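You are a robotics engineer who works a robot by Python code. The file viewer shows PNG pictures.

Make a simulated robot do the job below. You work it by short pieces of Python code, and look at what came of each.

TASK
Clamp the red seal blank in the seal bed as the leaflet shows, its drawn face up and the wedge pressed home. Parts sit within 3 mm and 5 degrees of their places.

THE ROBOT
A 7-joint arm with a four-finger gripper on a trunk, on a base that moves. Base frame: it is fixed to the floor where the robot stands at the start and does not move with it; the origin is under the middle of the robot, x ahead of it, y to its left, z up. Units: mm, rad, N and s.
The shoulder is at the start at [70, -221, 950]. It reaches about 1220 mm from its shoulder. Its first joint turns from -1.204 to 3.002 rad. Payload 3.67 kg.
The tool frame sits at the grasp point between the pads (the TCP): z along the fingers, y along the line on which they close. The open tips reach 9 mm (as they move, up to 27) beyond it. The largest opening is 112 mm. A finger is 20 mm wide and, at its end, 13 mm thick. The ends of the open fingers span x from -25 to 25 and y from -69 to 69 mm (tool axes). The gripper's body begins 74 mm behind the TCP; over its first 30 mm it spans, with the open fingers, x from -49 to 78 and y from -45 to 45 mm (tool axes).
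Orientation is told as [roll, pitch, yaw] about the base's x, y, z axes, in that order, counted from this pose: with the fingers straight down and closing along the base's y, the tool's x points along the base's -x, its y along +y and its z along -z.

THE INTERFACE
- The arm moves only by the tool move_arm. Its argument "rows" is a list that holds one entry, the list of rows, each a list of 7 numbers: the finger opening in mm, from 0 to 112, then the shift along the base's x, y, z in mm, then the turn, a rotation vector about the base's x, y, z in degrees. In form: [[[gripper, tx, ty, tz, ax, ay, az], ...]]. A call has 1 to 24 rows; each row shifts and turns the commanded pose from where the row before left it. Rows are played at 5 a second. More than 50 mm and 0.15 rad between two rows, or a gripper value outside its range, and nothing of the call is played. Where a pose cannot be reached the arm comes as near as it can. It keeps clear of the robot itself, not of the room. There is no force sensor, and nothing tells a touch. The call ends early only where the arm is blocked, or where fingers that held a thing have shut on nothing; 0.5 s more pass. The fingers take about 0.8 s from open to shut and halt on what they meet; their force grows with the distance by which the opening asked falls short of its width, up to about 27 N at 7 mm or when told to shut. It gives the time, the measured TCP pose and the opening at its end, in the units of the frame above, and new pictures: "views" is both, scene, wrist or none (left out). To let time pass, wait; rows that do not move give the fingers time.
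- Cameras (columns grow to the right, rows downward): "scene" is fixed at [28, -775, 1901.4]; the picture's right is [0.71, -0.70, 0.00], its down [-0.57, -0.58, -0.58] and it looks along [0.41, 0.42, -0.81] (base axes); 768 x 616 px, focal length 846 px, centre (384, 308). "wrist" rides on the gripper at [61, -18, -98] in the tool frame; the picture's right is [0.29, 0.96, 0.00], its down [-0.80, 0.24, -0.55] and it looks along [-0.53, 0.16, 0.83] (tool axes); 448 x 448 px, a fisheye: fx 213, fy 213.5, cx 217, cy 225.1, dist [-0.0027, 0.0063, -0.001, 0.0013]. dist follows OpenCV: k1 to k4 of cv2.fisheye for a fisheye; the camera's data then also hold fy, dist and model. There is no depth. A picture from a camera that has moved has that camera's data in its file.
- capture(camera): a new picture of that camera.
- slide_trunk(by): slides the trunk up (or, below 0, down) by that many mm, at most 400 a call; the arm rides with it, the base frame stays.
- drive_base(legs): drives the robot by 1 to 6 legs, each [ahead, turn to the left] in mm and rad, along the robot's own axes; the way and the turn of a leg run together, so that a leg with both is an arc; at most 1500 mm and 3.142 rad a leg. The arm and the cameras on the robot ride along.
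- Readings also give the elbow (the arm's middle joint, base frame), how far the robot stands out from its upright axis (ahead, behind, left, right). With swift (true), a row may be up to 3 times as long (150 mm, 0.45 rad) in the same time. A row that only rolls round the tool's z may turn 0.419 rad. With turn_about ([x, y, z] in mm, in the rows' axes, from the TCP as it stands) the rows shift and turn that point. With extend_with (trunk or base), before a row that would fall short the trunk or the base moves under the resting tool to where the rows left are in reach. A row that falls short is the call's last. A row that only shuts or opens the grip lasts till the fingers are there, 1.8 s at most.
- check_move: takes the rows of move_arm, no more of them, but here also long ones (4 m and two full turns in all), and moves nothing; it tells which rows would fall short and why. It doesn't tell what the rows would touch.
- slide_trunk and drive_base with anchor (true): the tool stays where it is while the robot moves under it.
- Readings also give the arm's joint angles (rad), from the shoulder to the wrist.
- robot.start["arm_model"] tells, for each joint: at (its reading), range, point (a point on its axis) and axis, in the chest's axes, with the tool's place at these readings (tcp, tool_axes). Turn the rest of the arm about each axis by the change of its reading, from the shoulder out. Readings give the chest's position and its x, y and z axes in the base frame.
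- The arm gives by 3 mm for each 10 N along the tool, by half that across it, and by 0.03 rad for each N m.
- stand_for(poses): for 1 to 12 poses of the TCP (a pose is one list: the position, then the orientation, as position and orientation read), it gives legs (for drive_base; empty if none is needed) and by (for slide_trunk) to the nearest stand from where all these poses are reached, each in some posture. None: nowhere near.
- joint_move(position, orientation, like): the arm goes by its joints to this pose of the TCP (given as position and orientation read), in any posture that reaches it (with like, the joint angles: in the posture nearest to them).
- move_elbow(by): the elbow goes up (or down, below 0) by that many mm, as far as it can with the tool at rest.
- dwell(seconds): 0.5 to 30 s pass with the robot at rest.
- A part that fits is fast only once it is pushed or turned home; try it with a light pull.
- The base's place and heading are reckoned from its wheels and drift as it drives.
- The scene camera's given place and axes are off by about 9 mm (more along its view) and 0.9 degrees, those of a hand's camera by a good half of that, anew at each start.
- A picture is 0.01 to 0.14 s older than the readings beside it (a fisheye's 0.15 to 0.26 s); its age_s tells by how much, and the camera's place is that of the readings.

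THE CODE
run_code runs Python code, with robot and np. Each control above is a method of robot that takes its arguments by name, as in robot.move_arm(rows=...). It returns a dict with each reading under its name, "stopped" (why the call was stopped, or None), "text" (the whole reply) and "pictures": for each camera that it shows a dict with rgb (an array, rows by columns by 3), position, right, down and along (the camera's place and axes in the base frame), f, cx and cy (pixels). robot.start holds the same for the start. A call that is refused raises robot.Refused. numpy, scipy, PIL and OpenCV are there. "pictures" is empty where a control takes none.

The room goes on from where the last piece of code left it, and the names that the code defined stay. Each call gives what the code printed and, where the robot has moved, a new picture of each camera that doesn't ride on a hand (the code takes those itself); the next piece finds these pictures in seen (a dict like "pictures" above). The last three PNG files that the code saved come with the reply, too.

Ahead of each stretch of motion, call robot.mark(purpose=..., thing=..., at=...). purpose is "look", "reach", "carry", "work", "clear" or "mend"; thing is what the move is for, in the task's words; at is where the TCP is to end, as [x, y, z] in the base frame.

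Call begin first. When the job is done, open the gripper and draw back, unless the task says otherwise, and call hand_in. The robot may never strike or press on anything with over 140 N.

Request:
begin()

```text
The code runs in /workdir/runs/start0.
clock: 0.0
position: [520.0, 132.9, 1077.5]
orientation: [-0.001, 0.0, -0.001]
width: 112.0
joint angles: [2.96, -0.035, 0.731, 1.82, -0.103, -1.164, 0.768]
elbow: [187.9, -180.7, 1455.1]
trunk travel left (down, up): [-398.0, 442.0]
robot x, y, heading: [0.8, -2.0, 0.003]
stands out: [586.0, 280.0, 300.0, 300.0]
chest position: [0.0, -2.0, 948.9]
chest axes: [[1.0, 0.0, -0.0001], [0.0, 1.0, 0.0001], [0.0001, -0.0001, 1.0]]
at 0 s; pictures: scene
```

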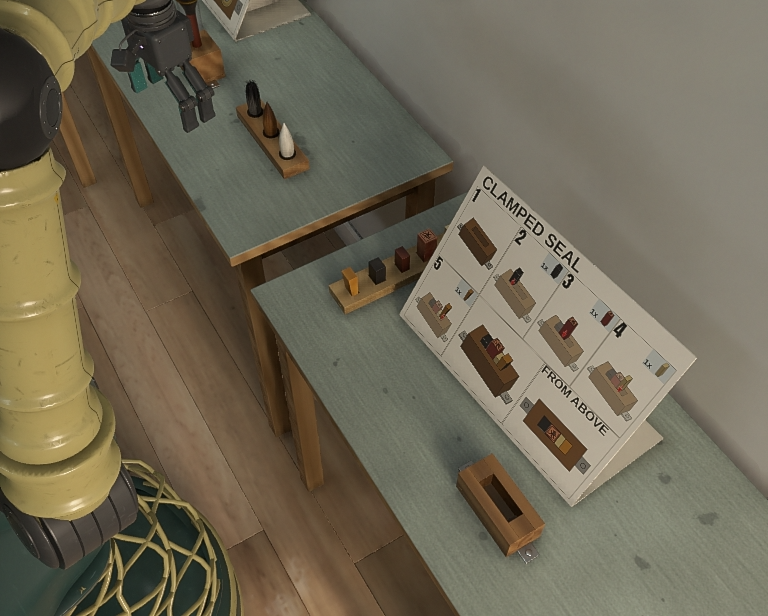

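```python
from PIL import Image
import cv2
print(robot.start.keys())
print(robot.start['text'])
print(robot.start['arm_model'])
s=robot.capture(camera='scene')
S=s['pictures']['scene']
print({k:v for k,v in S.items() if k!='rgb'})
ims=[robot.capture(camera='scene')['pictures']['scene']['rgb'].astype(float) for i in range(8)]
avg=np.mean(ims,0).clip(0,255).astype(np.uint8)
S0=dict(S);S0['rgb']=avg
def crop(im,box,sc,name):
    i=Image.fromarray(im).crop(box)
    i=i.resize((int(i.width*sc),int(i.height*sc)),Image.LANCZOS); i.save(name)
crop(avg,(390,155,710,515),4,'leaf.png')
crop(avg,(315,210,465,330),8,'rack.png')
w=robot.capture(camera='wrist')['pictures']['wrist']
print({k:v for k,v in w.items() if k!='rgb'})
crop(w['rgb'],(0,0,448,448),2,'w.png')
```

```text
dict_keys(['stopped', 'text', 'clock', 'position', 'orientation', 'width', 'joint angles', 'elbow', 'trunk travel left (down, up)', 'robot x, y, heading', 'stands out', 'chest position', 'chest axes', 'pictures', 'arm_model'])
clock: 0.0
position: [520.0, 132.9, 1077.5]
orientation: [-0.001, 0.0, -0.001]
width: 112.0
joint angles: [2.96, -0.035, 0.731, 1.82, -0.103, -1.164, 0.768]
elbow: [187.9, -180.7, 1455.1]
trunk travel left (down, up): [-398.0, 442.0]
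robot x, y, heading: [0.8, -2.0, 0.003]
stands out: [586.0, 280.0, 300.0, 300.0]
chest position: [0.0, -2.0, 948.9]
chest axes: [[1.0, 0.0, -0.0001], [0.0, 1.0, 0.0001], [0.0001, -0.0001, 1.0]]
{'at': [2.96008, -0.03456, 0.73112, 1.82038, -0.10385, -1.16448, 0.76725], 'range': [[-1.15192, 2.96706], [-0.40143, 2.56563], [-2.56563, 2.56563], [0.03491, 2.51327], [-2.86234, 2.86234], [-2.00713, 2.00713], [-3.00197, 3.00197]], 'point': [[69.9, -136.0, 0.1], [69.9, -221.4, 0.1], [98.0, -215.9, 153.5], [190.3, -178.9, 505.5], [304.8, -73.6, 478.2], [520.5, 134.6, 349.3], [520.5, 134.6, 294.3]], 'axis': [[0.0, -1.0, 0.0001], [0.9836, 0.0, -0.1805], [0.1804, 0.0347, 0.983], [-0.6613, 0.744, 0.0951], [0.661, 0.638, -0.3951], [0.6945, -0.7195, 0.0001], [0.0002, 0.0, -1.0]], 'slides': [False, False, False, False, False, False, False], 'tcp': [520.6, 134.6, 127.8], 'tool_axes': [[-1.0, -0.0004, -0.0002], [-0.0004, 1.0, 0.0], [0.0002, 0.0, -1.0]]}
{'position': array([  28. , -775. , 1901.4]), 'right': array([ 0.7119, -0.7023,  0.    ]), 'down': array([-0.5699, -0.5778, -0.5842]), 'along': array([ 0.4103,  0.4159, -0.8116]), 'f': 846.2, 'cx': 384.0, 'cy': 308.0, 'age_s': 0.051}
{'position': array([ 459.8,  116.4, 1174.2]), 'right': array([-0.2882,  0.9576, -0.002 ]), 'down': array([0.796 , 0.2408, 0.5553]), 'along': array([ 0.5322,  0.1586, -0.8316]), 'f': 213.0, 'cx': 217.0, 'cy': 225.1, 'fy': 213.5, 'dist': array([-0.0027,  0.0063, -0.001 ,  0.0013]), 'model': 'fisheye', 'age_s': 0.224}
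at 0 s; pictures: leaf.png, rack.png, w.png
```

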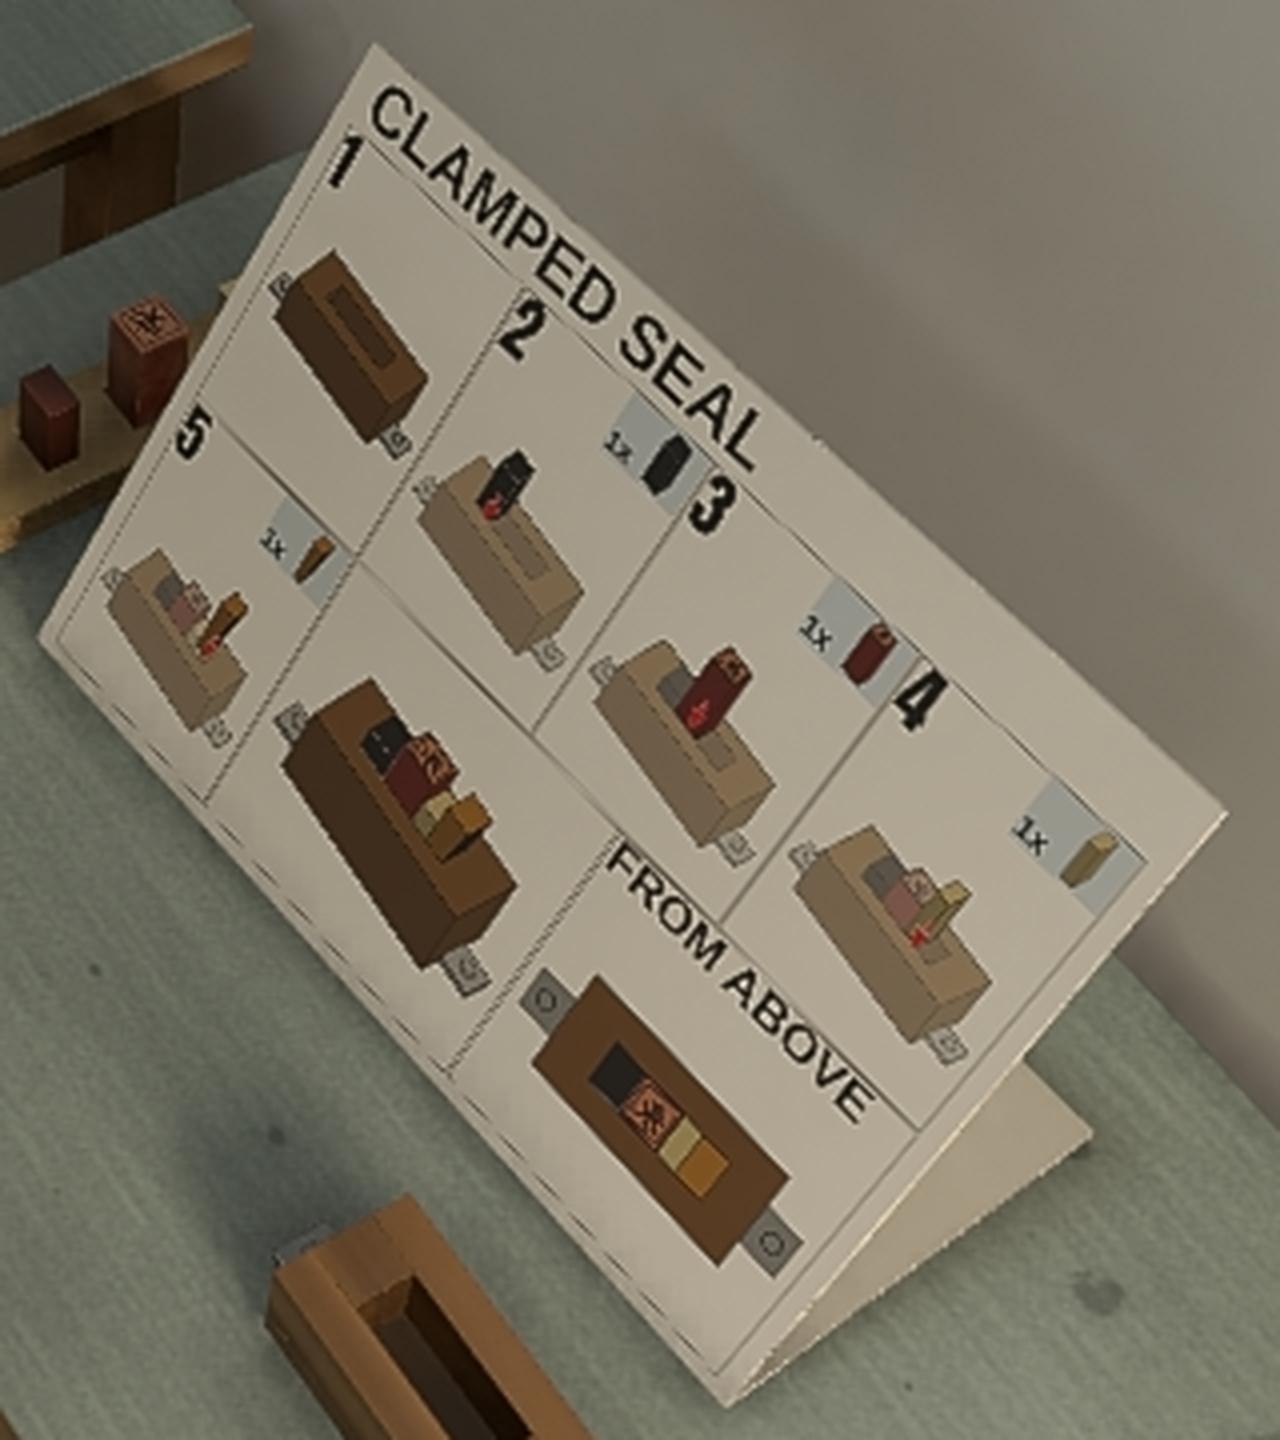

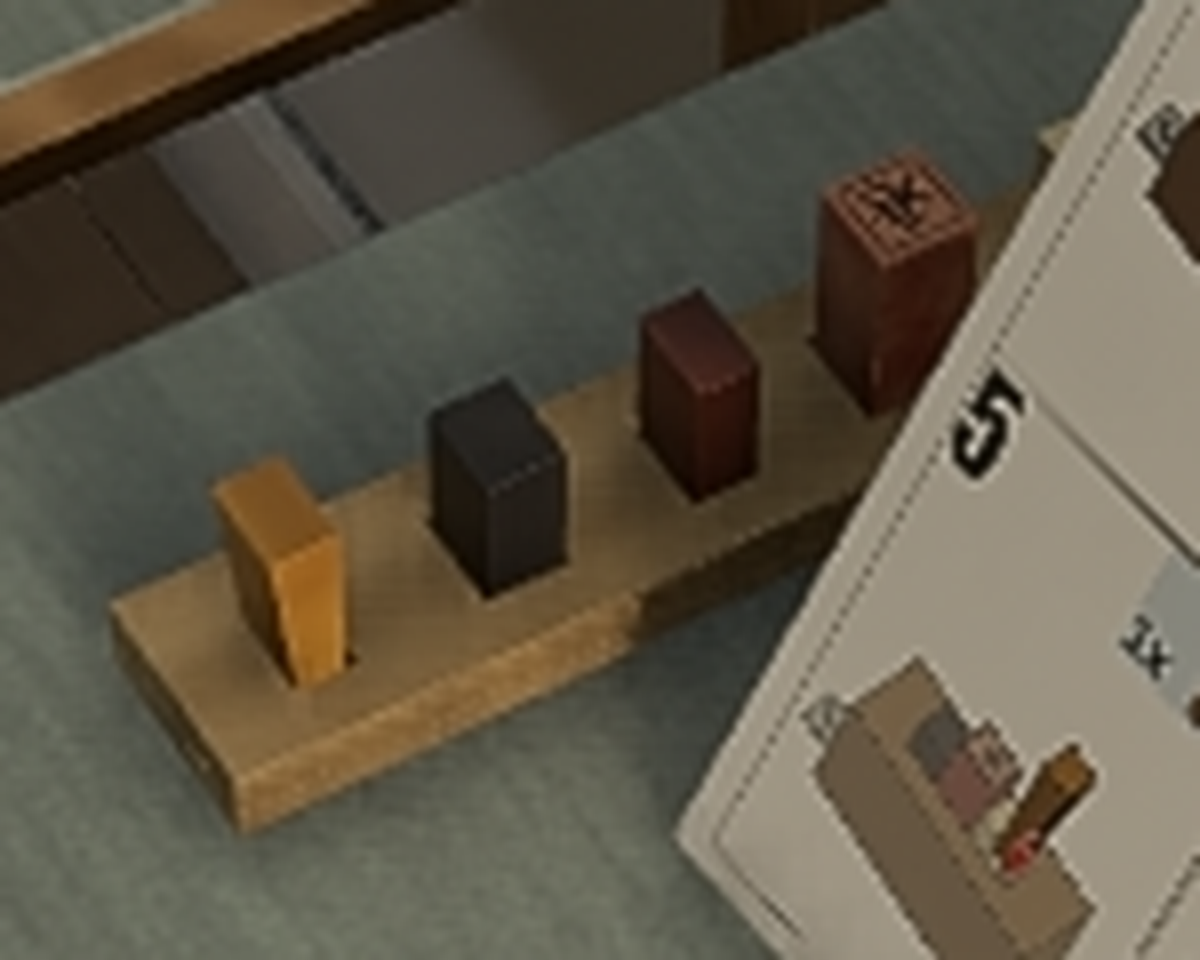

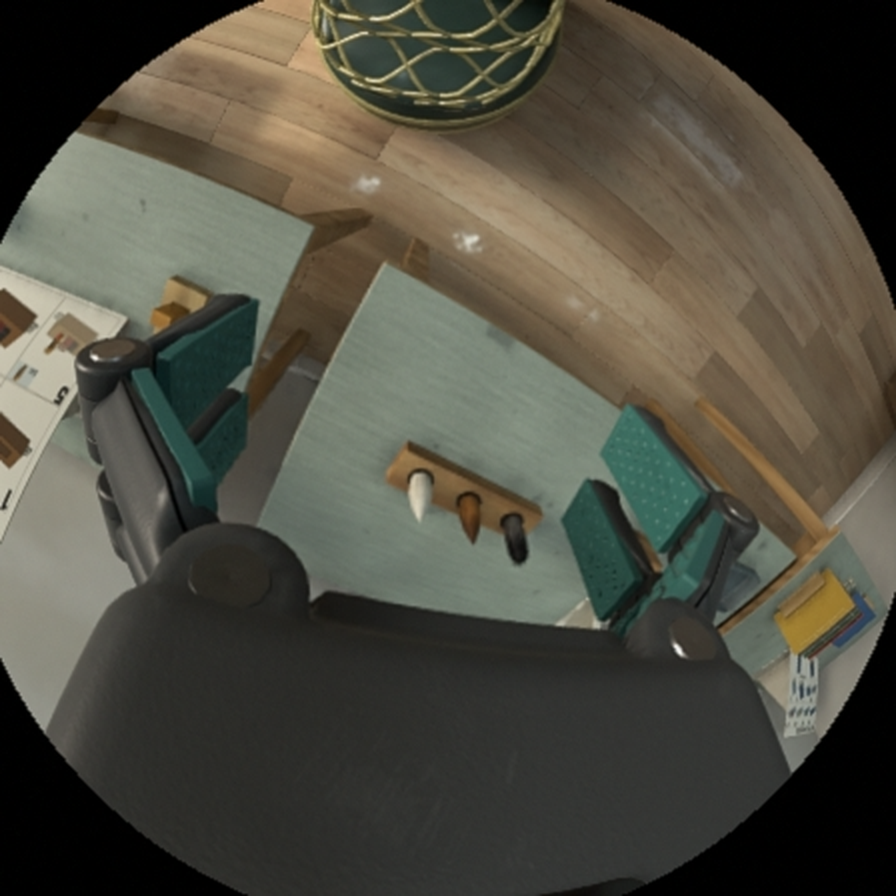

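```python
from scipy.spatial.transform import Rotation as Rot
from scipy.optimize import least_squares
def grab(cam,n=6):
    ps=[robot.capture(camera=cam) for i in range(n)]
    P=dict(ps[-1]['pictures'][cam]); P['rgb']=np.mean([p['pictures'][cam]['rgb'].astype(float) for p in ps],0).round().clip(0,255).astype(np.uint8)
    P['tcp']=np.array(ps[-1]['position']) if 'position' in ps[-1] else None
    P['ori']=np.array(ps[-1]['orientation']) if 'orientation' in ps[-1] else None
    return P
W0=grab('wrist')
print(W0['tcp'],W0['ori'])
def ray(P,u,v):
    x=(u-P['cx'])/P['f']; y=(v-P['cy'])/P.get('fy',P['f'])
    if P.get('model')=='fisheye':
        td=np.hypot(x,y); t=td; k=P['dist']
        for i in range(20): t=td/(1+k[0]*t**2+k[1]*t**4+k[2]*t**6+k[3]*t**8)
        d=np.array([x/td*np.sin(t),y/td*np.sin(t),np.cos(t)])
    else: d=np.array([x,y,1.])
    d=d[0]*P['right']+d[1]*P['down']+d[2]*P['along']
    return np.array(P['position'],float),d/np.linalg.norm(d)
def proj(P,X):
    X=np.atleast_2d(X)-P['position']
    x,y,z=X@P['right'],X@P['down'],X@P['along']
    if P.get('model')=='fisheye':
        r=np.hypot(x,y)+1e-12; t=np.arctan2(r,z);k=P['dist']
        td=t*(1+k[0]*t**2+k[1]*t**4+k[2]*t**6+k[3]*t**8)
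        return np.c_[P['cx']+P['f']*td*x/r,P['cy']+P['fy']*td*y/r]
    return np.c_[P['cx']+P['f']*x/z,P['cy']+P['f']*y/z]
def onz(P,u,v,z):
    o,d=ray(P,u,v); return o+d*(z-o[2])/d[2]
def tri(obs):
    A=np.zeros((3,3));b=np.zeros(3);rs=[]
    for P,u,v in obs:
        o,d=ray(P,u,v);M=np.eye(3)-np.outer(d,d);A+=M;b+=M@o;rs.append((o,M))
    X=np.linalg.solve(A,b); return X.round(1),[round(np.linalg.norm(M@(X-o)),1) for o,M in rs]
np.set_printoptions(suppress=True,precision=3)
print('corner',tri([(S0,251.5,290),(W0,156.3,112.3)]))
print('corner2',tri([(S0,231,259),(W0,192.7,131.3)]))
print('leaf bl',tri([(S0,399.5,314),(W0,63,158.5)]))
print('rack c',tri([(S0,315+108/8,210+605/8),(W0,106,146)]),tri([(S0,315+237/8,210+780/8),(W0,86.5,138)]))
print('white tip',tri([(S0,283.5,122),(W0,210.5,260.5)]))
# rectify leaflet
src=np.float32([[390+374/4,155+43/4],[390+1228/4,155+812/4],[390+727/4,155+1408/4],[390+38/4,155+637/4]])-0.5
dst=np.float32([[0,0],[1600,0],[1600,1130],[0,1130]])
H=cv2.getPerspectiveTransform(src,dst)
Image.fromarray(cv2.warpPerspective(S0['rgb'],H,(1600,1130),flags=cv2.INTER_LANCZOS4)).save('leafr.png')
crop(S0['rgb'],(440,440,570,580),8,'bed.png')
```

```text
None None
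corner (array([499.1,   9. , 733.6]), [np.float64(16.5), np.float64(16.5)])
corner2 (array([520.5,  91.8, 728.5]), [np.float64(17.7), np.float64(17.7)])
leaf bl (array([ 637.5, -208.9,  749.4]), [np.float64(15.4), np.float64(15.4)])
rack c (array([588.5, -85.9, 754.3]), [np.float64(13.5), np.float64(13.5)]) (array([ 577.9, -138.4,  753.2]), [np.float64(14.2), np.float64(14.2)])
white tip (array([722.7, 181.5, 869.3]), [np.float64(11.8), np.float64(11.8)])
at 0 s; pictures: leafr.png, bed.png
```

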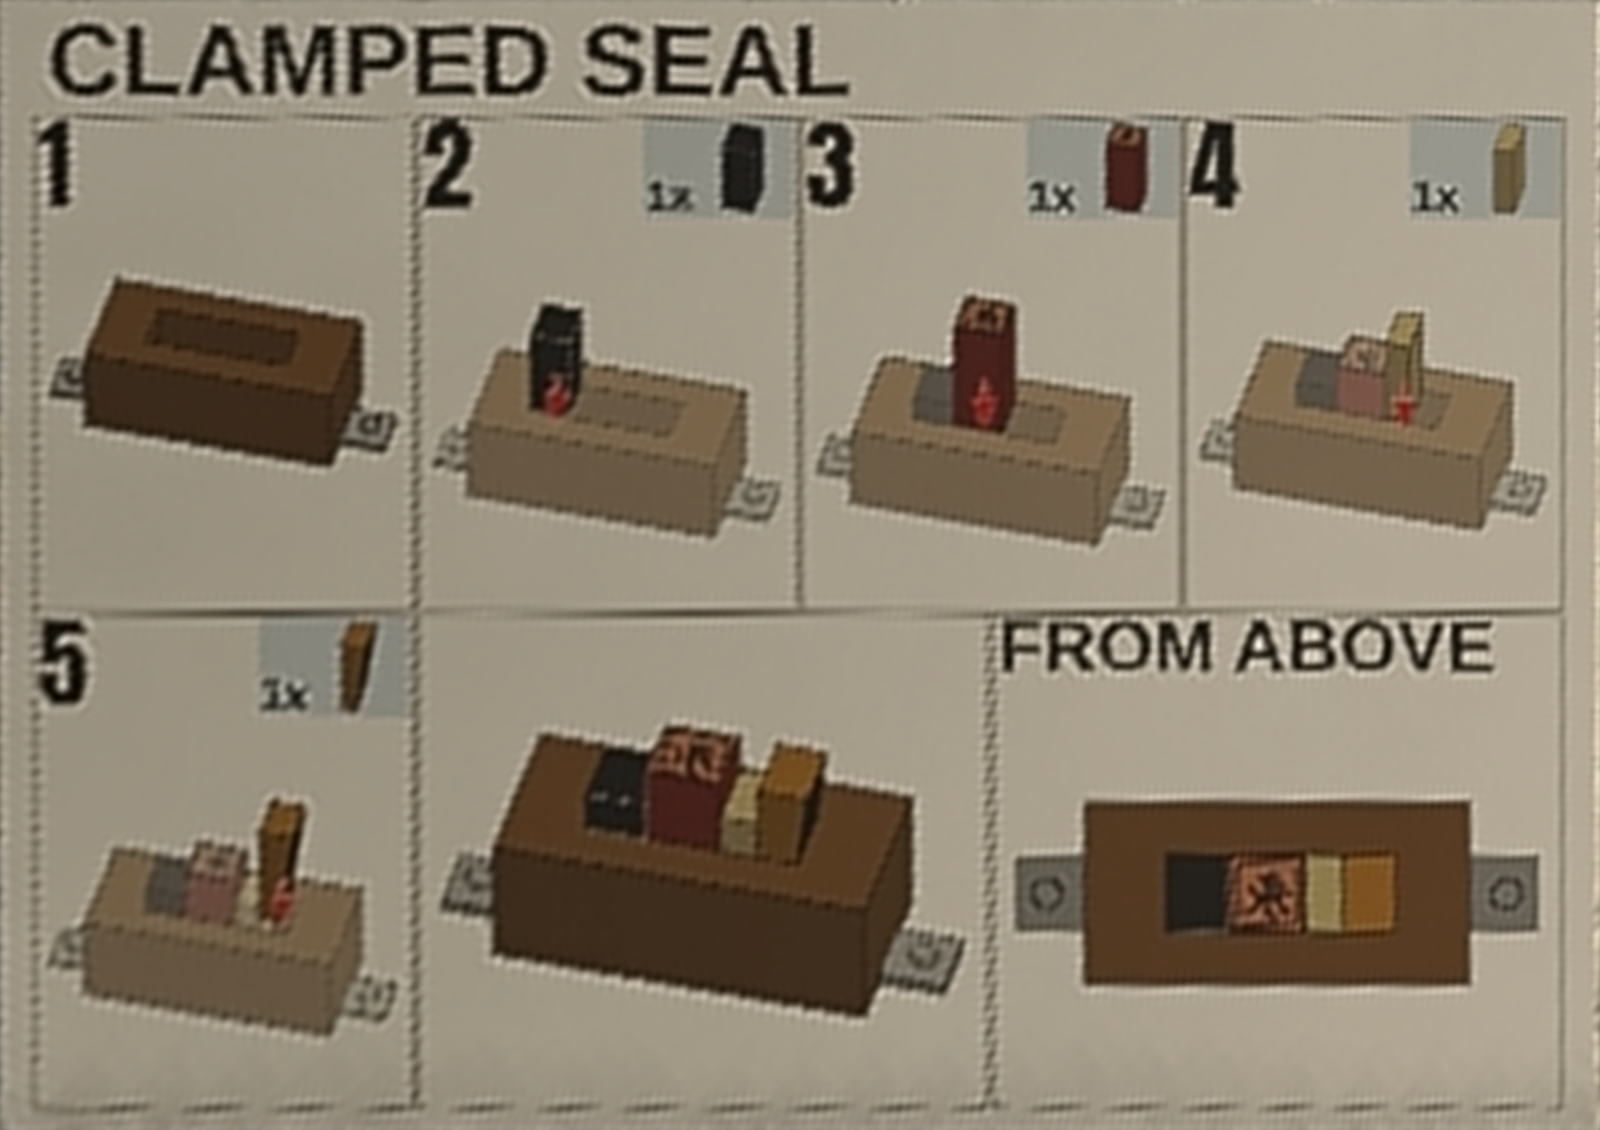

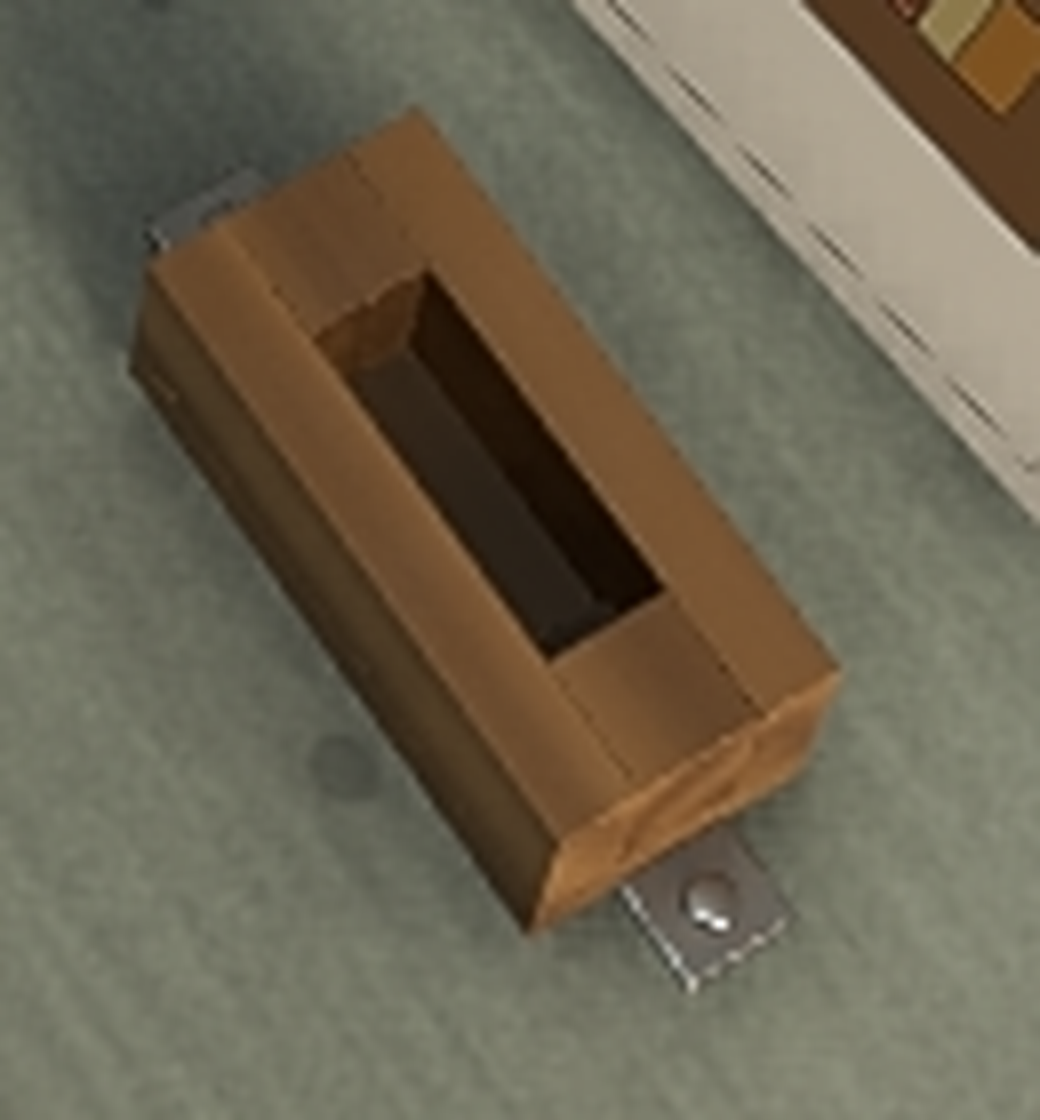

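```python
zt=740
def sb(u,v): return (440+u/8-0.5,440+v/8-0.5)
def sr(u,v): return (315+u/8-0.5,210+v/8-0.5)
def vh(P,bot,top,z):
    B=onz(P,*bot,z)
    r=least_squares(lambda h:(proj(P,B+[0,0,h[0]])[0]-top),[30]); return B,r.x[0],r.fun
print('bed',vh(S0,sb(530,938),sb(562,838),zt),vh(S0,sb(130,370),sb(150,265),zt))
for n,p in dict(nl=(150,265),fl=(415,103),fr=(841,668),nr=(562,838),snl=(312,338),sfl=(428,268),sfr=(666,588),snr=(550,662)).items():
    print(n,onz(S0,*sb(*p),zt+50))
print('rack',vh(S0,sr(243,836),sr(237,780),zt))
print(onz(S0,*sr(108,605),zt+18),onz(S0,*sr(237,780),zt+18),onz(S0,*sr(850,495),zt+18))
for n,b,t in [('wedge',(295,688),(275,565)),('black',(488,598),(490,490)),('dred',(697,502),(698,392)),('seal',(872,417),(884,268))]:
    print(n,vh(S0,sr(*b),sr(*t),zt+18))
print('leaf',onz(S0,399,314,zt),onz(S0,571.5,506.5,zt),onz(S0,663,438,zt))
for z in (900,950,1000): print(z,onz(S0,483,165,z),onz(S0,696.5,357.5,z))
print('table',onz(S0,251.5,290,zt),onz(S0,458,615,zt),onz(S0,460,196,zt))
```

```text
bed (array([ 435.709, -603.739,  740.   ]), np.float64(48.459577981771496), array([0.221, 0.075])) (array([ 464.25 , -482.907,  740.   ]), np.float64(45.35452996813531), array([-0.29 , -0.048]))
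nl [ 462.701 -484.472  790.   ]
fl [ 519.991 -496.681  790.   ]
fr [ 491.802 -617.807  790.   ]
nr [ 435.047 -603.714  790.   ]
snl [ 472.755 -513.922  790.   ]
sfl [ 497.383 -519.494  790.   ]
sfr [ 481.555 -587.536  790.   ]
snr [ 457.191 -582.161  790.   ]
rack (array([ 559.542, -142.471,  740.   ]), np.float64(20.17180629453705), array([ 0.3  , -0.019]))
[571.956 -88.225 758.   ] [ 560.18  -140.946  758.   ] [ 705.453 -178.216  758.   ]
wedge (array([ 585.156, -132.063,  758.   ]), np.float64(42.58383922428505), array([ 1.692, -0.089]))
black (array([ 630.675, -143.528,  758.   ]), np.float64(36.99145439922206), array([-0.428,  0.006]))
dred (array([ 680.698, -156.479,  758.   ]), np.float64(37.37033985992729), array([0.253, 0.007]))
seal (array([ 724.327, -166.646,  758.   ]), np.float64(50.00759230141637), array([-0.374, -0.023]))
leaf [ 624.372 -206.426  740.   ] [ 559.772 -622.276  740.   ] [ 746.304 -651.845  740.   ]
900 [ 856.646 -169.029  900.   ] [ 785.604 -629.672  900.   ]
950 [ 815.272 -199.285  950.   ] [ 747.777 -636.929  950.   ]
1000 [ 773.897 -229.541 1000.   ] [ 709.95  -644.185 1000.   ]
table [479.891   7.08  740.   ] [ 329.595 -610.631  740.   ] [897.405 -95.981 740.   ]
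at 0 s; pictures: none, as the robot has not moved
```

```python
crop(S0['rgb'],(90,0,250,145),7,'grip.png')
R0=np.diag([-1.,1,-1])
def Rm(ori): return Rot.from_euler('xyz',ori).as_matrix()@R0
st=robot.start
print(robot.capture(camera='wrist').keys())
for name,rows in dict(black=[[50,123,-267,-260,0,0,-14]],
   bed=[[50,123,-267,-260,0,0,-14],[50,0,0,60,0,0,0],[50,-140,-100,20,0,0,30],[50,-25,-300,0,0,0,60],[50,0,0,-80,0,0,0]],
   bed2=[[50,123,-267,-260,0,0,-14],[50,0,0,60,0,0,0],[50,-140,-100,20,0,0,-30],[50,-25,-300,0,0,0,-60],[50,0,0,-80,0,0,0]],
   ).items():
    print(name,robot.check_move(rows=[rows])['text'])
```

```text
dict_keys(['stopped', 'text', 'taken', 'pictures'])
black every row is in reach
bed every row is in reach
bed2 every row is in reach
at 0 s; pictures: scene, grip.png
```

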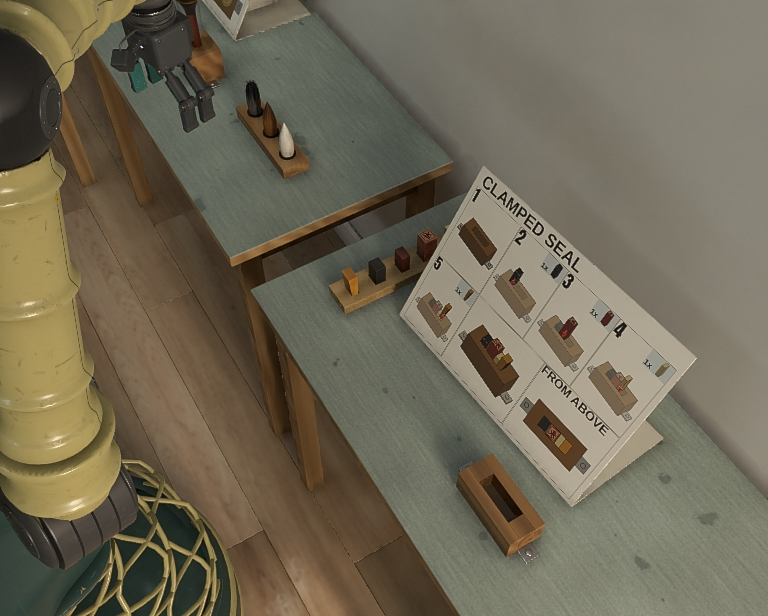

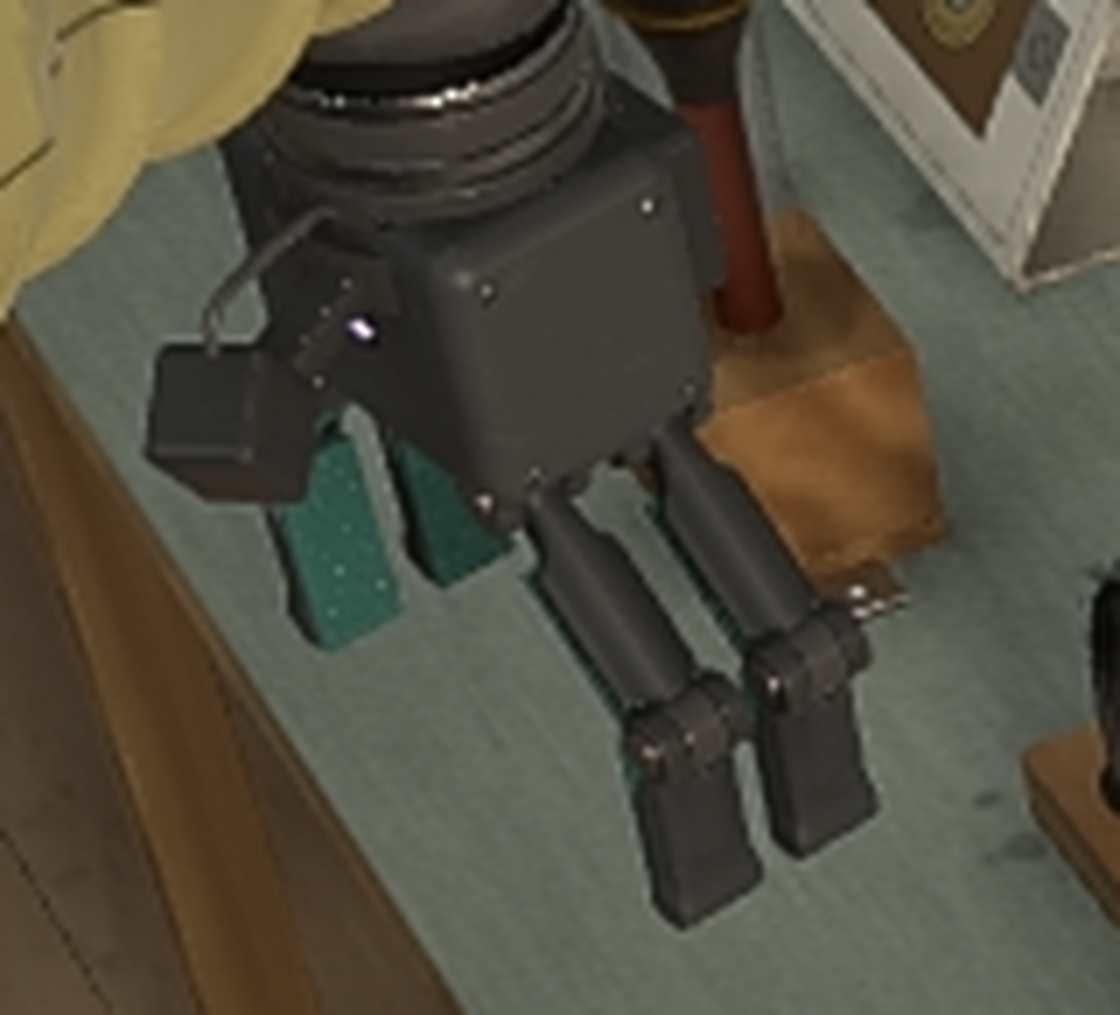

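```python
from scipy.interpolate import PchipInterpolator
cur=dict(p=np.array(st['position'],float),R=Rm(st['orientation']),g=112.)
last=st
PICS={}
W0['tcp']=np.array(st['position'],float);W0['ori']=np.array(st['orientation'],float);W0['width']=112.;PICS['w0']=W0
def show(r):
    print('t',r['clock'],'pos',r['position'],'ori',r['orientation'],'w',r['width'],'stop',r['stopped'],'| cmd',cur['p'].round(1),Rot.from_matrix(cur['R']@R0).as_euler('xyz').round(4))
    print('   q',r['joint angles'],'elbow',r['elbow'],'chest',r['chest position'])
def plan(wps,g=None,step=35,astep=6.5,n=None,ease=True):
    # wps: list of (xyz, (roll,pitch,yaw) in degrees)
    pts=[np.r_[cur['p'],Rot.from_matrix(cur['R']@R0).as_euler('xyz',degrees=True)]]
    for p,o in wps:
        if o is None: o=pts[-1][3:]
        elif np.isscalar(o): o=(0,0,o)
        pts.append(np.r_[p,o])
    pts=np.array(pts,float);d=np.diff(pts,axis=0)
    L=np.maximum(np.maximum(np.linalg.norm(d[:,:3],axis=1)/step,np.linalg.norm(d[:,3:],axis=1)/astep),1e-3)
    s=np.r_[0,np.cumsum(L)]
    f=PchipInterpolator(s,pts)
    if n is None: n=max(1,int(np.ceil(s[-1]*(1.2 if ease else 1))))
    t=np.linspace(0,1,n+1)
    if ease and n>2: t=0.45*t+0.55*(3*t**2-2*t**3)
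    Q=f(t*s[-1]);rows=[];p=cur['p'].copy();R=cur['R'].copy()
    if g is None: g=cur['g']
    for q in Q[1:]:
        Rn=Rm(np.radians(q[3:]))
        rows.append([float(g),*map(float,q[:3]-p),*map(float,Rot.from_matrix(Rn@R.T).as_rotvec(degrees=True))]);p=q[:3];R=Rn
    return rows,Q
def play(rows):
    global last
    r=robot.move_arm(rows=[rows])
    for row in rows:
        cur['p']=cur['p']+row[1:4];cur['R']=Rot.from_rotvec(row[4:],degrees=True).as_matrix()@cur['R'];cur['g']=row[0]
    last=r;show(r);return r
def go(wps,**k): return play(plan(wps,**k)[0])
def snap(name,sc=2.5,n=8):
    P=grab('wrist',2);P=grab('wrist',n);P['tcp']=np.array(last['position'],float);P['ori']=np.array(last['orientation'],float);P['width']=last['width'];P['q']=last['joint angles']
    P['cmd']=(cur['p'].copy(),cur['R'].copy())
    PICS[name]=P;crop(P['rgb'],(0,0,448,448),sc,name+'.png');return P
robot.mark(purpose='reach',thing='black block',at=[643,-134,810])
go([((575,-25,975),-7)],g=80)
snap('w1');
```

```text
t 1.9 pos [574.8, -22.3, 973.3] ori [0.005, 0.0, -0.121] w 79.9 stop None | cmd [575. -25. 975.] [ 0.     0.    -0.122]
   q [2.752, 0.286, 0.689, 2.018, -0.532, -1.045, 1.005] elbow [287.6, -346.6, 1406.0] chest [0.0, -1.8, 949.3]
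at 2 s; pictures: scene, w1.png
```

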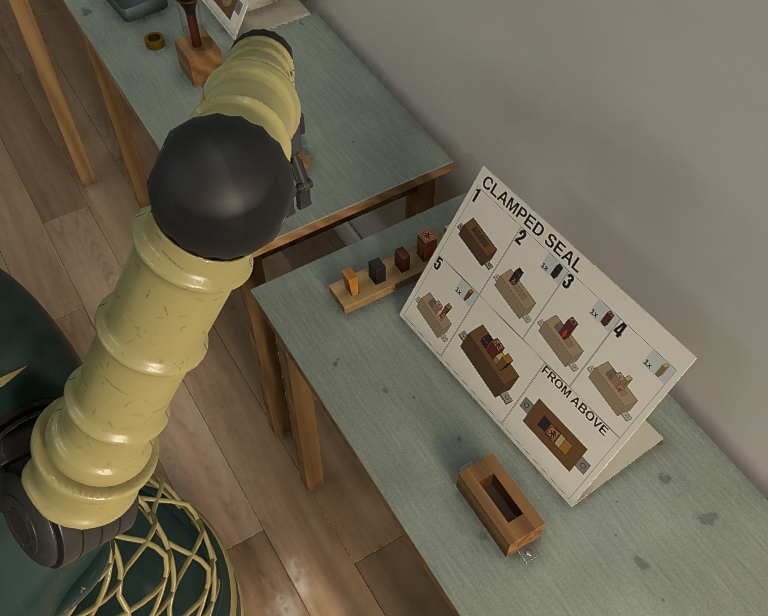

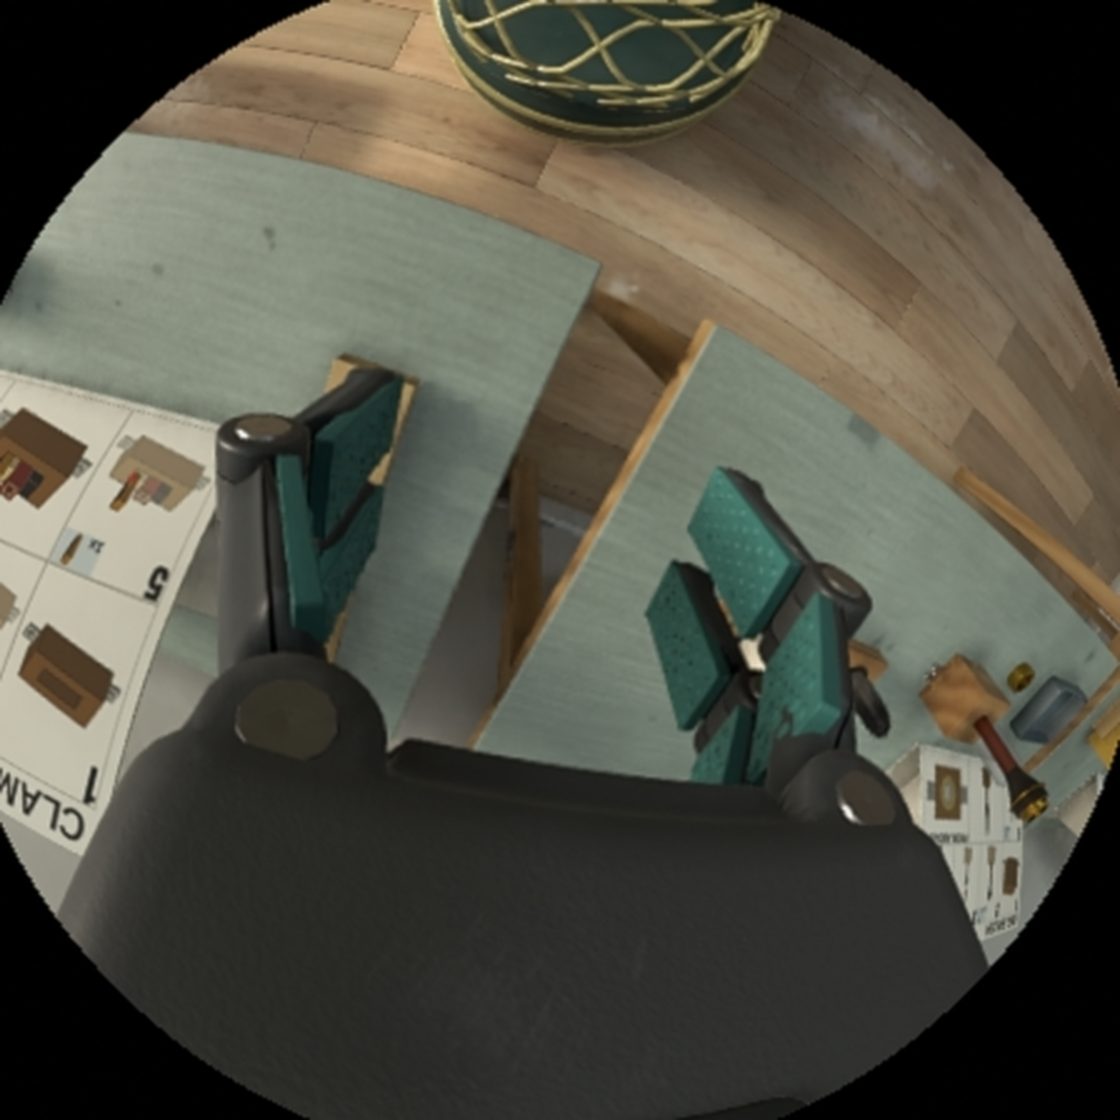

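```python
W1=PICS['w1']
def c(u,v,s=2.5): return ((u+0.5)/s-0.5,(v+0.5)/s-0.5)
print(tri([(W0,*c(313,225,2)),(W1,*c(601,265))]))
print(tri([(W0,*c(386,263,2)),(W1,*c(717,324))]))
go([((612,-88,900),-12)],g=80)
snap('w2');
```

```text
(array([515.7,   4. , 733.9]), [np.float64(0.7), np.float64(0.7)])
(array([536.8,  86.7, 729.3]), [np.float64(0.8), np.float64(0.8)])
t 3.2 pos [611.7, -86.4, 901.4] ori [0.003, 0.0, -0.209] w 79.9 stop None | cmd [612. -88. 900.] [ 0.     0.    -0.209]
   q [2.681, 0.323, 0.553, 2.044, -0.627, -0.935, 1.025] elbow [324.9, -367.8, 1382.3] chest [-0.1, -2.1, 949.3]
at 3 s; pictures: scene, w2.png
```

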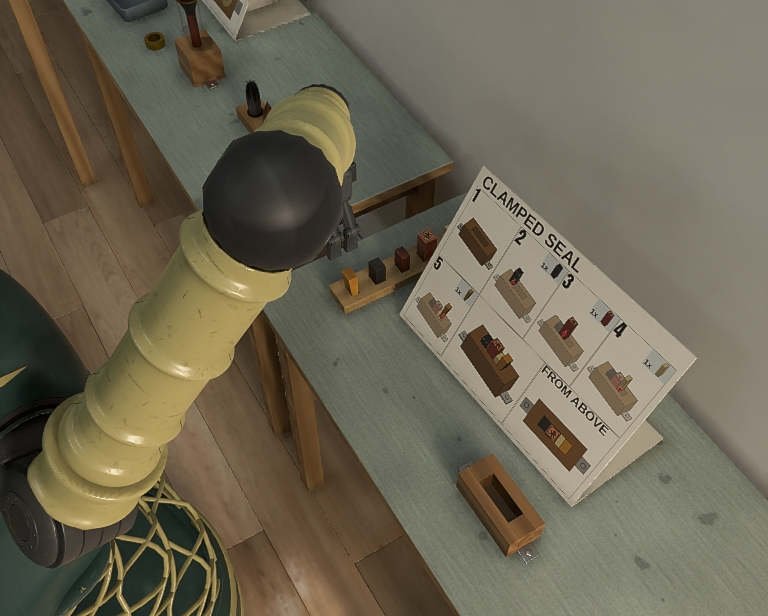

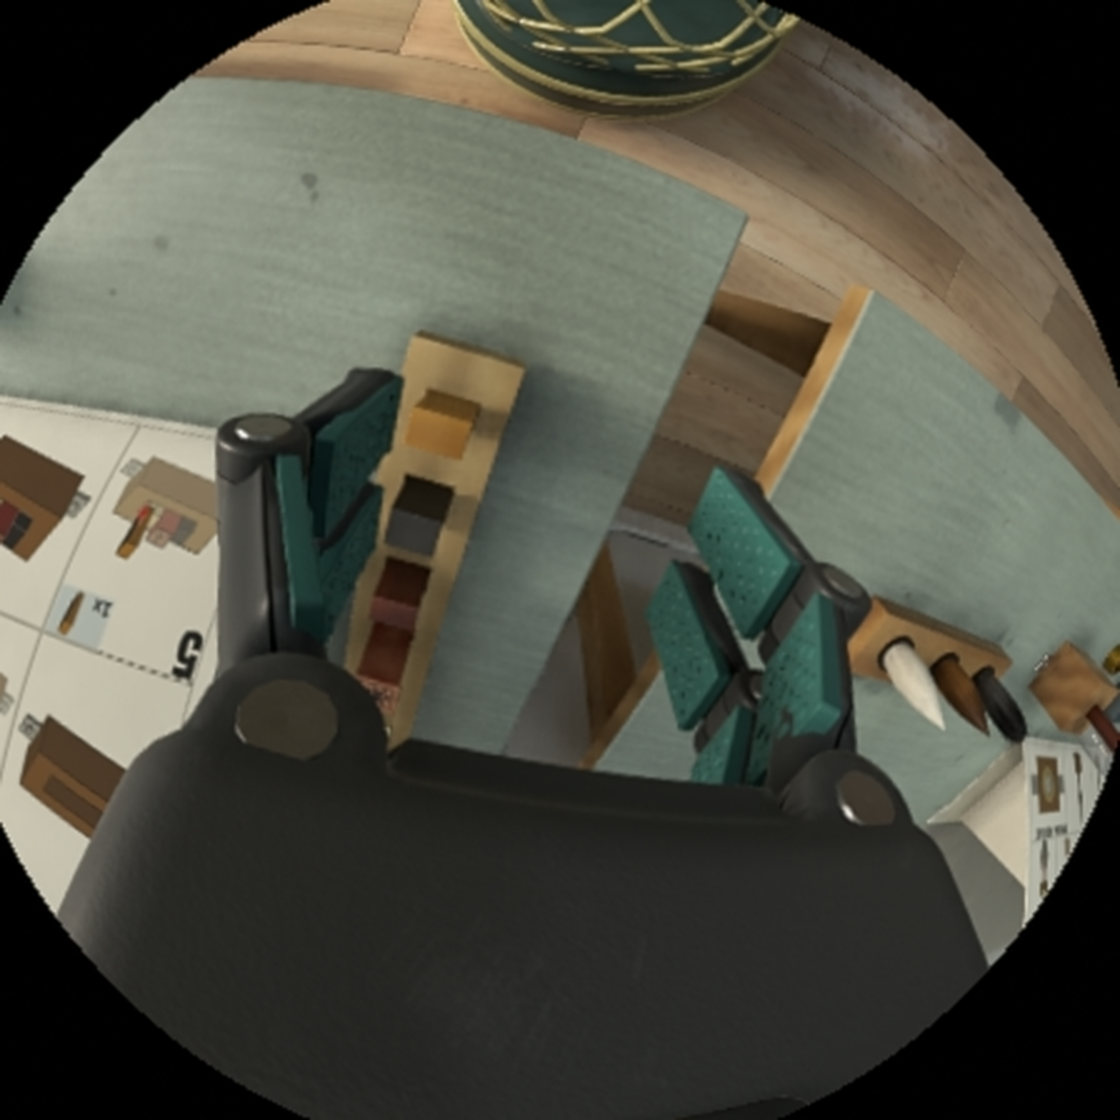

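```python
PICS['s']=S0
W2=PICS['w2']
def zoom(P,box,sc,name=None,pts=None,gamma=1.0,lines=None):
    im=P['rgb'].astype(float)/255
    im=(im**gamma*255).astype(np.uint8)
    i=Image.fromarray(im).crop(box); i=np.array(i.resize((i.width*sc,i.height*sc),Image.BICUBIC))
    f=lambda p:(int(round(((p[0]-box[0]+0.5)*sc-0.5)*16)),int(round(((p[1]-box[1]+0.5)*sc-0.5)*16)))
    if pts is not None:
        for p in pts: cv2.circle(i,f(p),32,(255,0,255),-1,cv2.LINE_AA,4)
    if lines is not None:
        for L in lines:
            for a,b in zip(L[:-1],L[1:]): cv2.line(i,f(a),f(b),(0,255,255),1,cv2.LINE_AA,4)
    if name: Image.fromarray(i).save(name)
    return i
def Z(box,sc): return lambda u,v:(box[0]+(u+0.5)/sc-0.5,box[1]+(v+0.5)/sc-0.5)
OBS={
'A':{'s':(251.3,289.7),'w0':c(313,225,2),'w1':c(601,265),'w2':c(748,216)},
'B':{'s':(230.5,258.5),'w0':c(386,263,2),'w1':c(717,324),'w2':c(874,291)},
'sp1':{'s':(336,360.5),'w0':c(142,204,2),'w1':c(268,234),'w2':c(309,181)},
'sp2':{'s':(386.5,395.5),'w0':c(86,216,2),'w1':c(157,269),'w2':c(161,243)},
'sp3':{'s':(413.4,397),'w1':c(118,303),'w2':c(113,292)},
'rl':{'s':sr(108,605),'w1':c(419,384),'w2':c(524,371)},
'rr':{'s':sr(237,780),'w1':c(335,359),'w2':c(414,335)},
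'wt':{'s':(283.3,121.5),'w0':c(421,521,2),'w2':c(943,729)},
}
def corr(P,e):
    Q=dict(P);M=np.c_[P['right'],P['down'],P['along']]
    U,_,Vt=np.linalg.svd(M);M=U@Vt
    Q['position']=P['position']+M@e[:3]
    M=M@Rot.from_rotvec(e[3:6]).as_matrix()
    Q['right'],Q['down'],Q['along']=M.T
    return Q
def ba(OBS):
    names=list(OBS)
    X0=[tri([(PICS[k],*uv) for k,uv in OBS[n].items()])[0] for n in names]
    def res(x):
        es,ew=x[:6],x[6:12];X=x[12:].reshape(-1,3)
        C={k:corr(P,es if k[0]=='s' else ew) for k,P in PICS.items()}
        r=[es[:3]/[6,6,12],es[3:]/0.011,ew[:3]/3.5,ew[3:]/0.006]
        for n,p in zip(names,X):
            for k,uv in OBS[n].items(): r.append((proj(C[k],p)[0]-uv)/0.5)
        return np.concatenate(r)
    r=least_squares(res,np.r_[np.zeros(12),np.ravel(X0)],x_scale='jac')
    print('cost',r.cost,len(r.fun),'es',r.x[:6],'ew',r.x[6:12])
    for n,p in zip(names,r.x[12:].reshape(-1,3)): print(n,p.round(1))
    return r.x[:6],r.x[6:12]
es,ew=ba(OBS)
Sc=corr(S0,es)
zoom(W2,(130,120,230,300),7,'z.png',gamma=0.7);
for n,s_,w_ in [('blk n-r',sr(490,490),c(394,511)),('blk f-l',sr(505,377),c(432,558)),('blk f-r',sr(566,452),c(385,545)),('blk n-l',sr(429,411),c(442,523))]:
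    print(n,tri([(Sc,*s_),(corr(W2,ew),*w_)]))
```

```text
cost 31.566878826408956 68 es [ 2.075 -6.557 15.059  0.006  0.015  0.01 ] ew [ 1.717 -1.263 -0.564 -0.001  0.003  0.004]
A [514.6   7.6 735.2]
B [534.9  89.5 732.3]
sp1 [ 513.5 -202.4  741.5]
sp2 [ 532.  -301.7  730.1]
sp3 [ 554.9 -336.5  737.6]
rl [604.  -91.7 755.3]
rr [ 590.1 -144.2  757.6]
wt [768.2 196.1 834.7]
blk n-r (array([ 662.5, -147. ,  792. ]), [np.float64(0.0), np.float64(0.0)])
blk f-l (array([ 684.5, -129.5,  794.9]), [np.float64(0.0), np.float64(0.0)])
blk f-r (array([ 679.8, -152.1,  793.7]), [np.float64(0.0), np.float64(0.0)])
blk n-l (array([ 666.5, -124.6,  794.4]), [np.float64(0.5), np.float64(0.5)])
at 3 s; pictures: z.png
```

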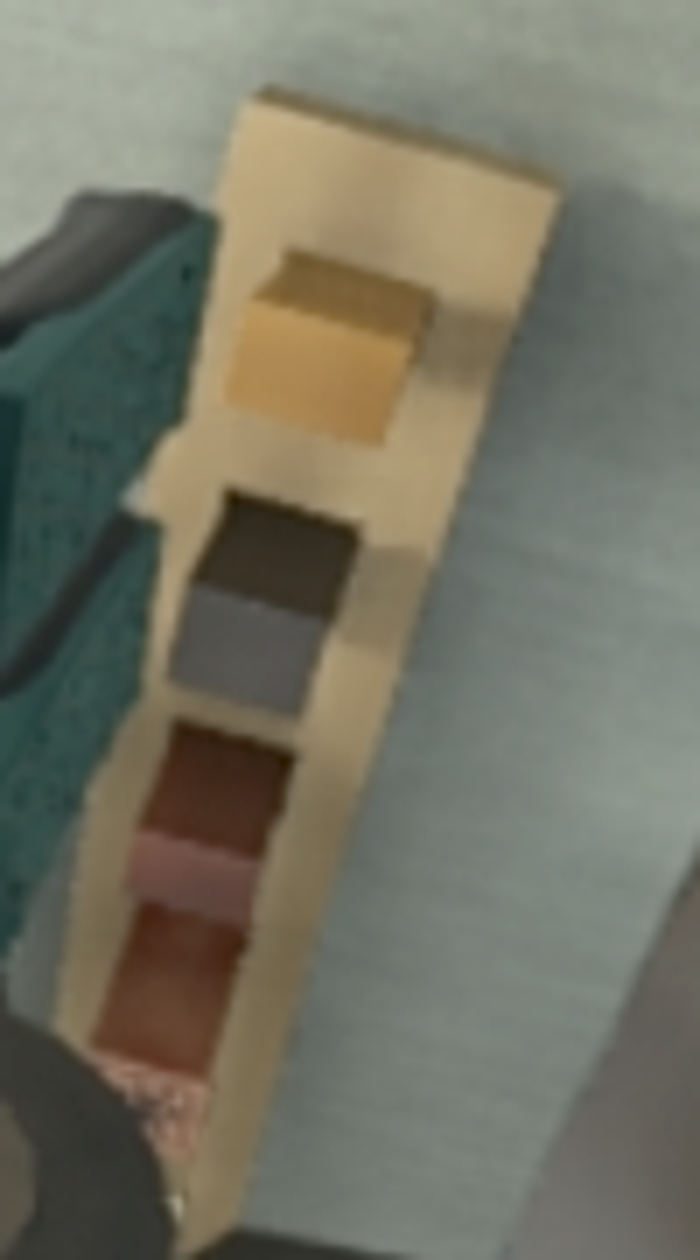

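```python
robot.mark(purpose='reach',thing='black block',at=[673,-138,809])
go([((671,-139,850),-14)],g=48)
snap('w3');
```

```text
t 4.5 pos [668.4, -137.5, 851.2] ori [-0.001, -0.001, -0.239] w 47.9 stop None | cmd [ 671. -139.  850.] [ 0.     0.    -0.244]
   q [2.578, 0.347, 0.468, 1.962, -0.689, -0.897, 0.97] elbow [362.2, -384.2, 1353.8] chest [-0.1, -1.8, 949.2]
at 4 s; pictures: scene, w3.png
```

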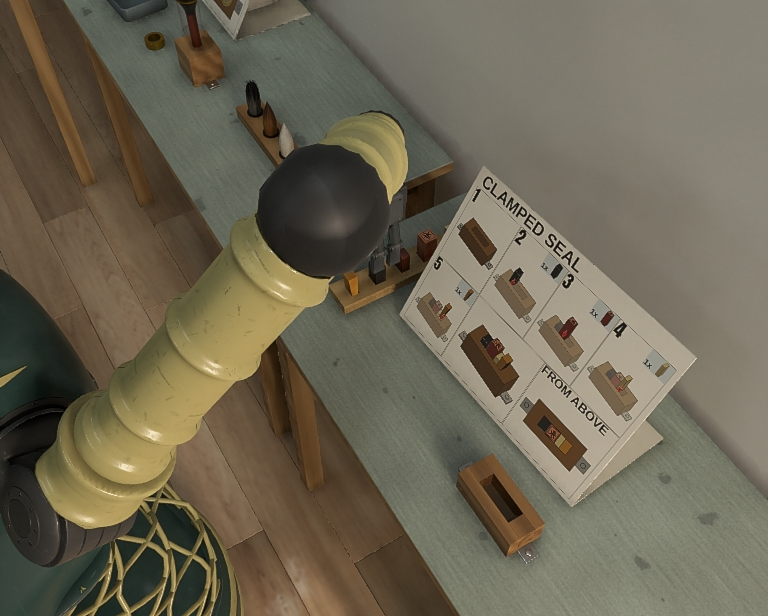

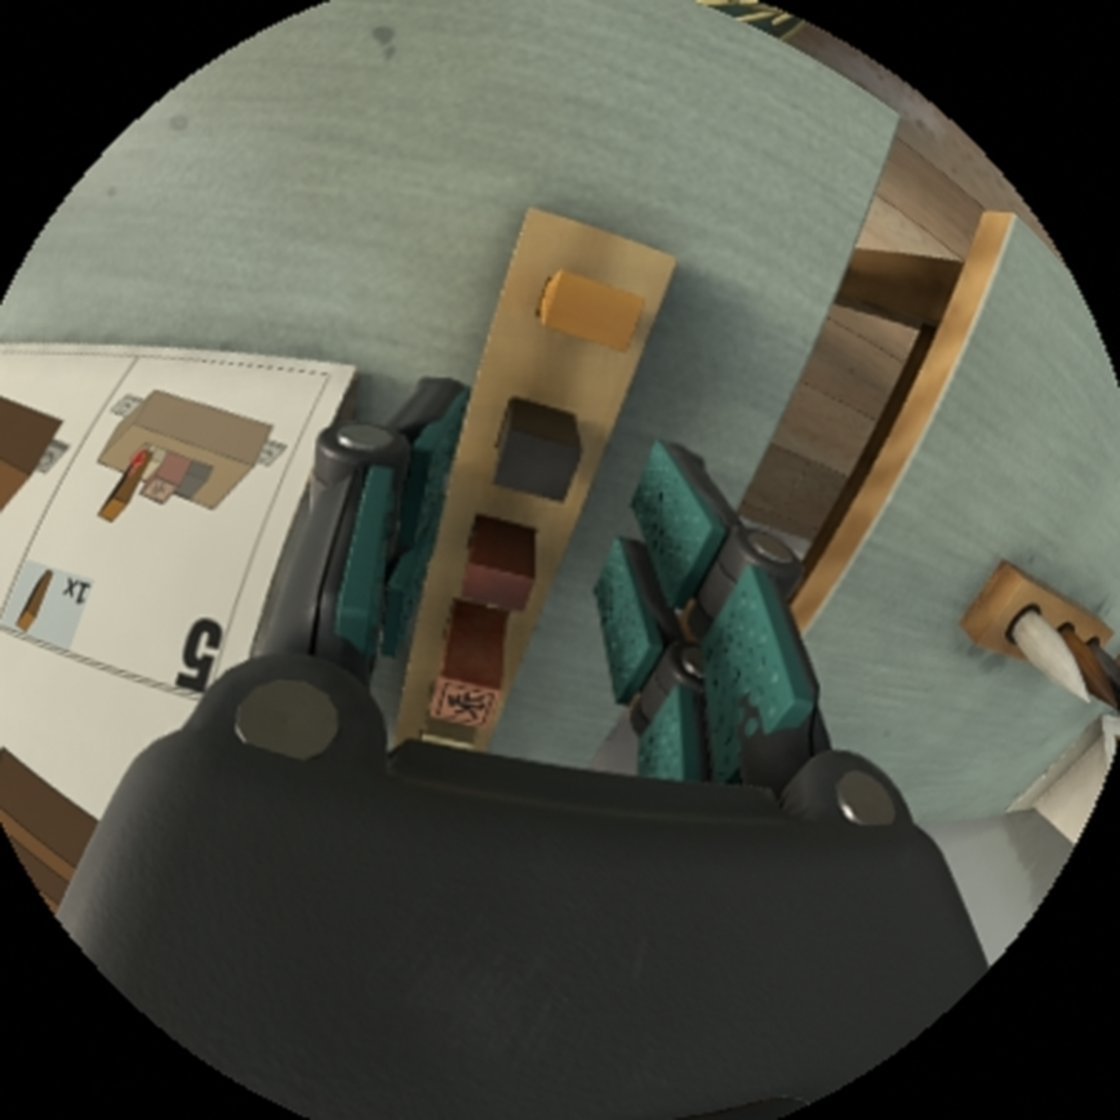

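```python
W3=PICS['w3']
for k in ['w0','w1','w2','w3']:
    P=PICS[k];R=Rm(P['ori']);print(k,R.T@(P['position']-P['tcp']),(R.T@np.c_[P['right'],P['down'],P['along']]).T.round(4).tolist())
zoom(W3,(170,70,300,210),8,'z1.png',gamma=0.7);
zoom(W3,(140,170,300,310),8,'z2.png',gamma=0.7);
zoom(W3,(0,130,150,290),7,'z3.png',gamma=1);
```

```text
w0 [ 60.183 -16.657 -96.683] [[0.2892, 0.9573, 0.001], [-0.7958, 0.241, -0.5555], [-0.532, 0.16, 0.8314]]
w1 [ 59.698 -18.051 -98.091] [[0.2891, 0.9572, -0.0004], [-0.7966, 0.2403, -0.5547], [-0.531, 0.1607, 0.8319]]
w2 [ 59.154 -18.182 -97.955] [[0.2876, 0.9578, -0.001], [-0.7988, 0.2393, -0.5521], [-0.5286, 0.1596, 0.8339]]
w3 [ 58.347 -19.176 -97.639] [[0.2878, 0.9577, -0.0016], [-0.7983, 0.2388, -0.5529], [-0.5291, 0.1604, 0.8333]]
at 4 s; pictures: z1.png, z2.png, z3.png
```

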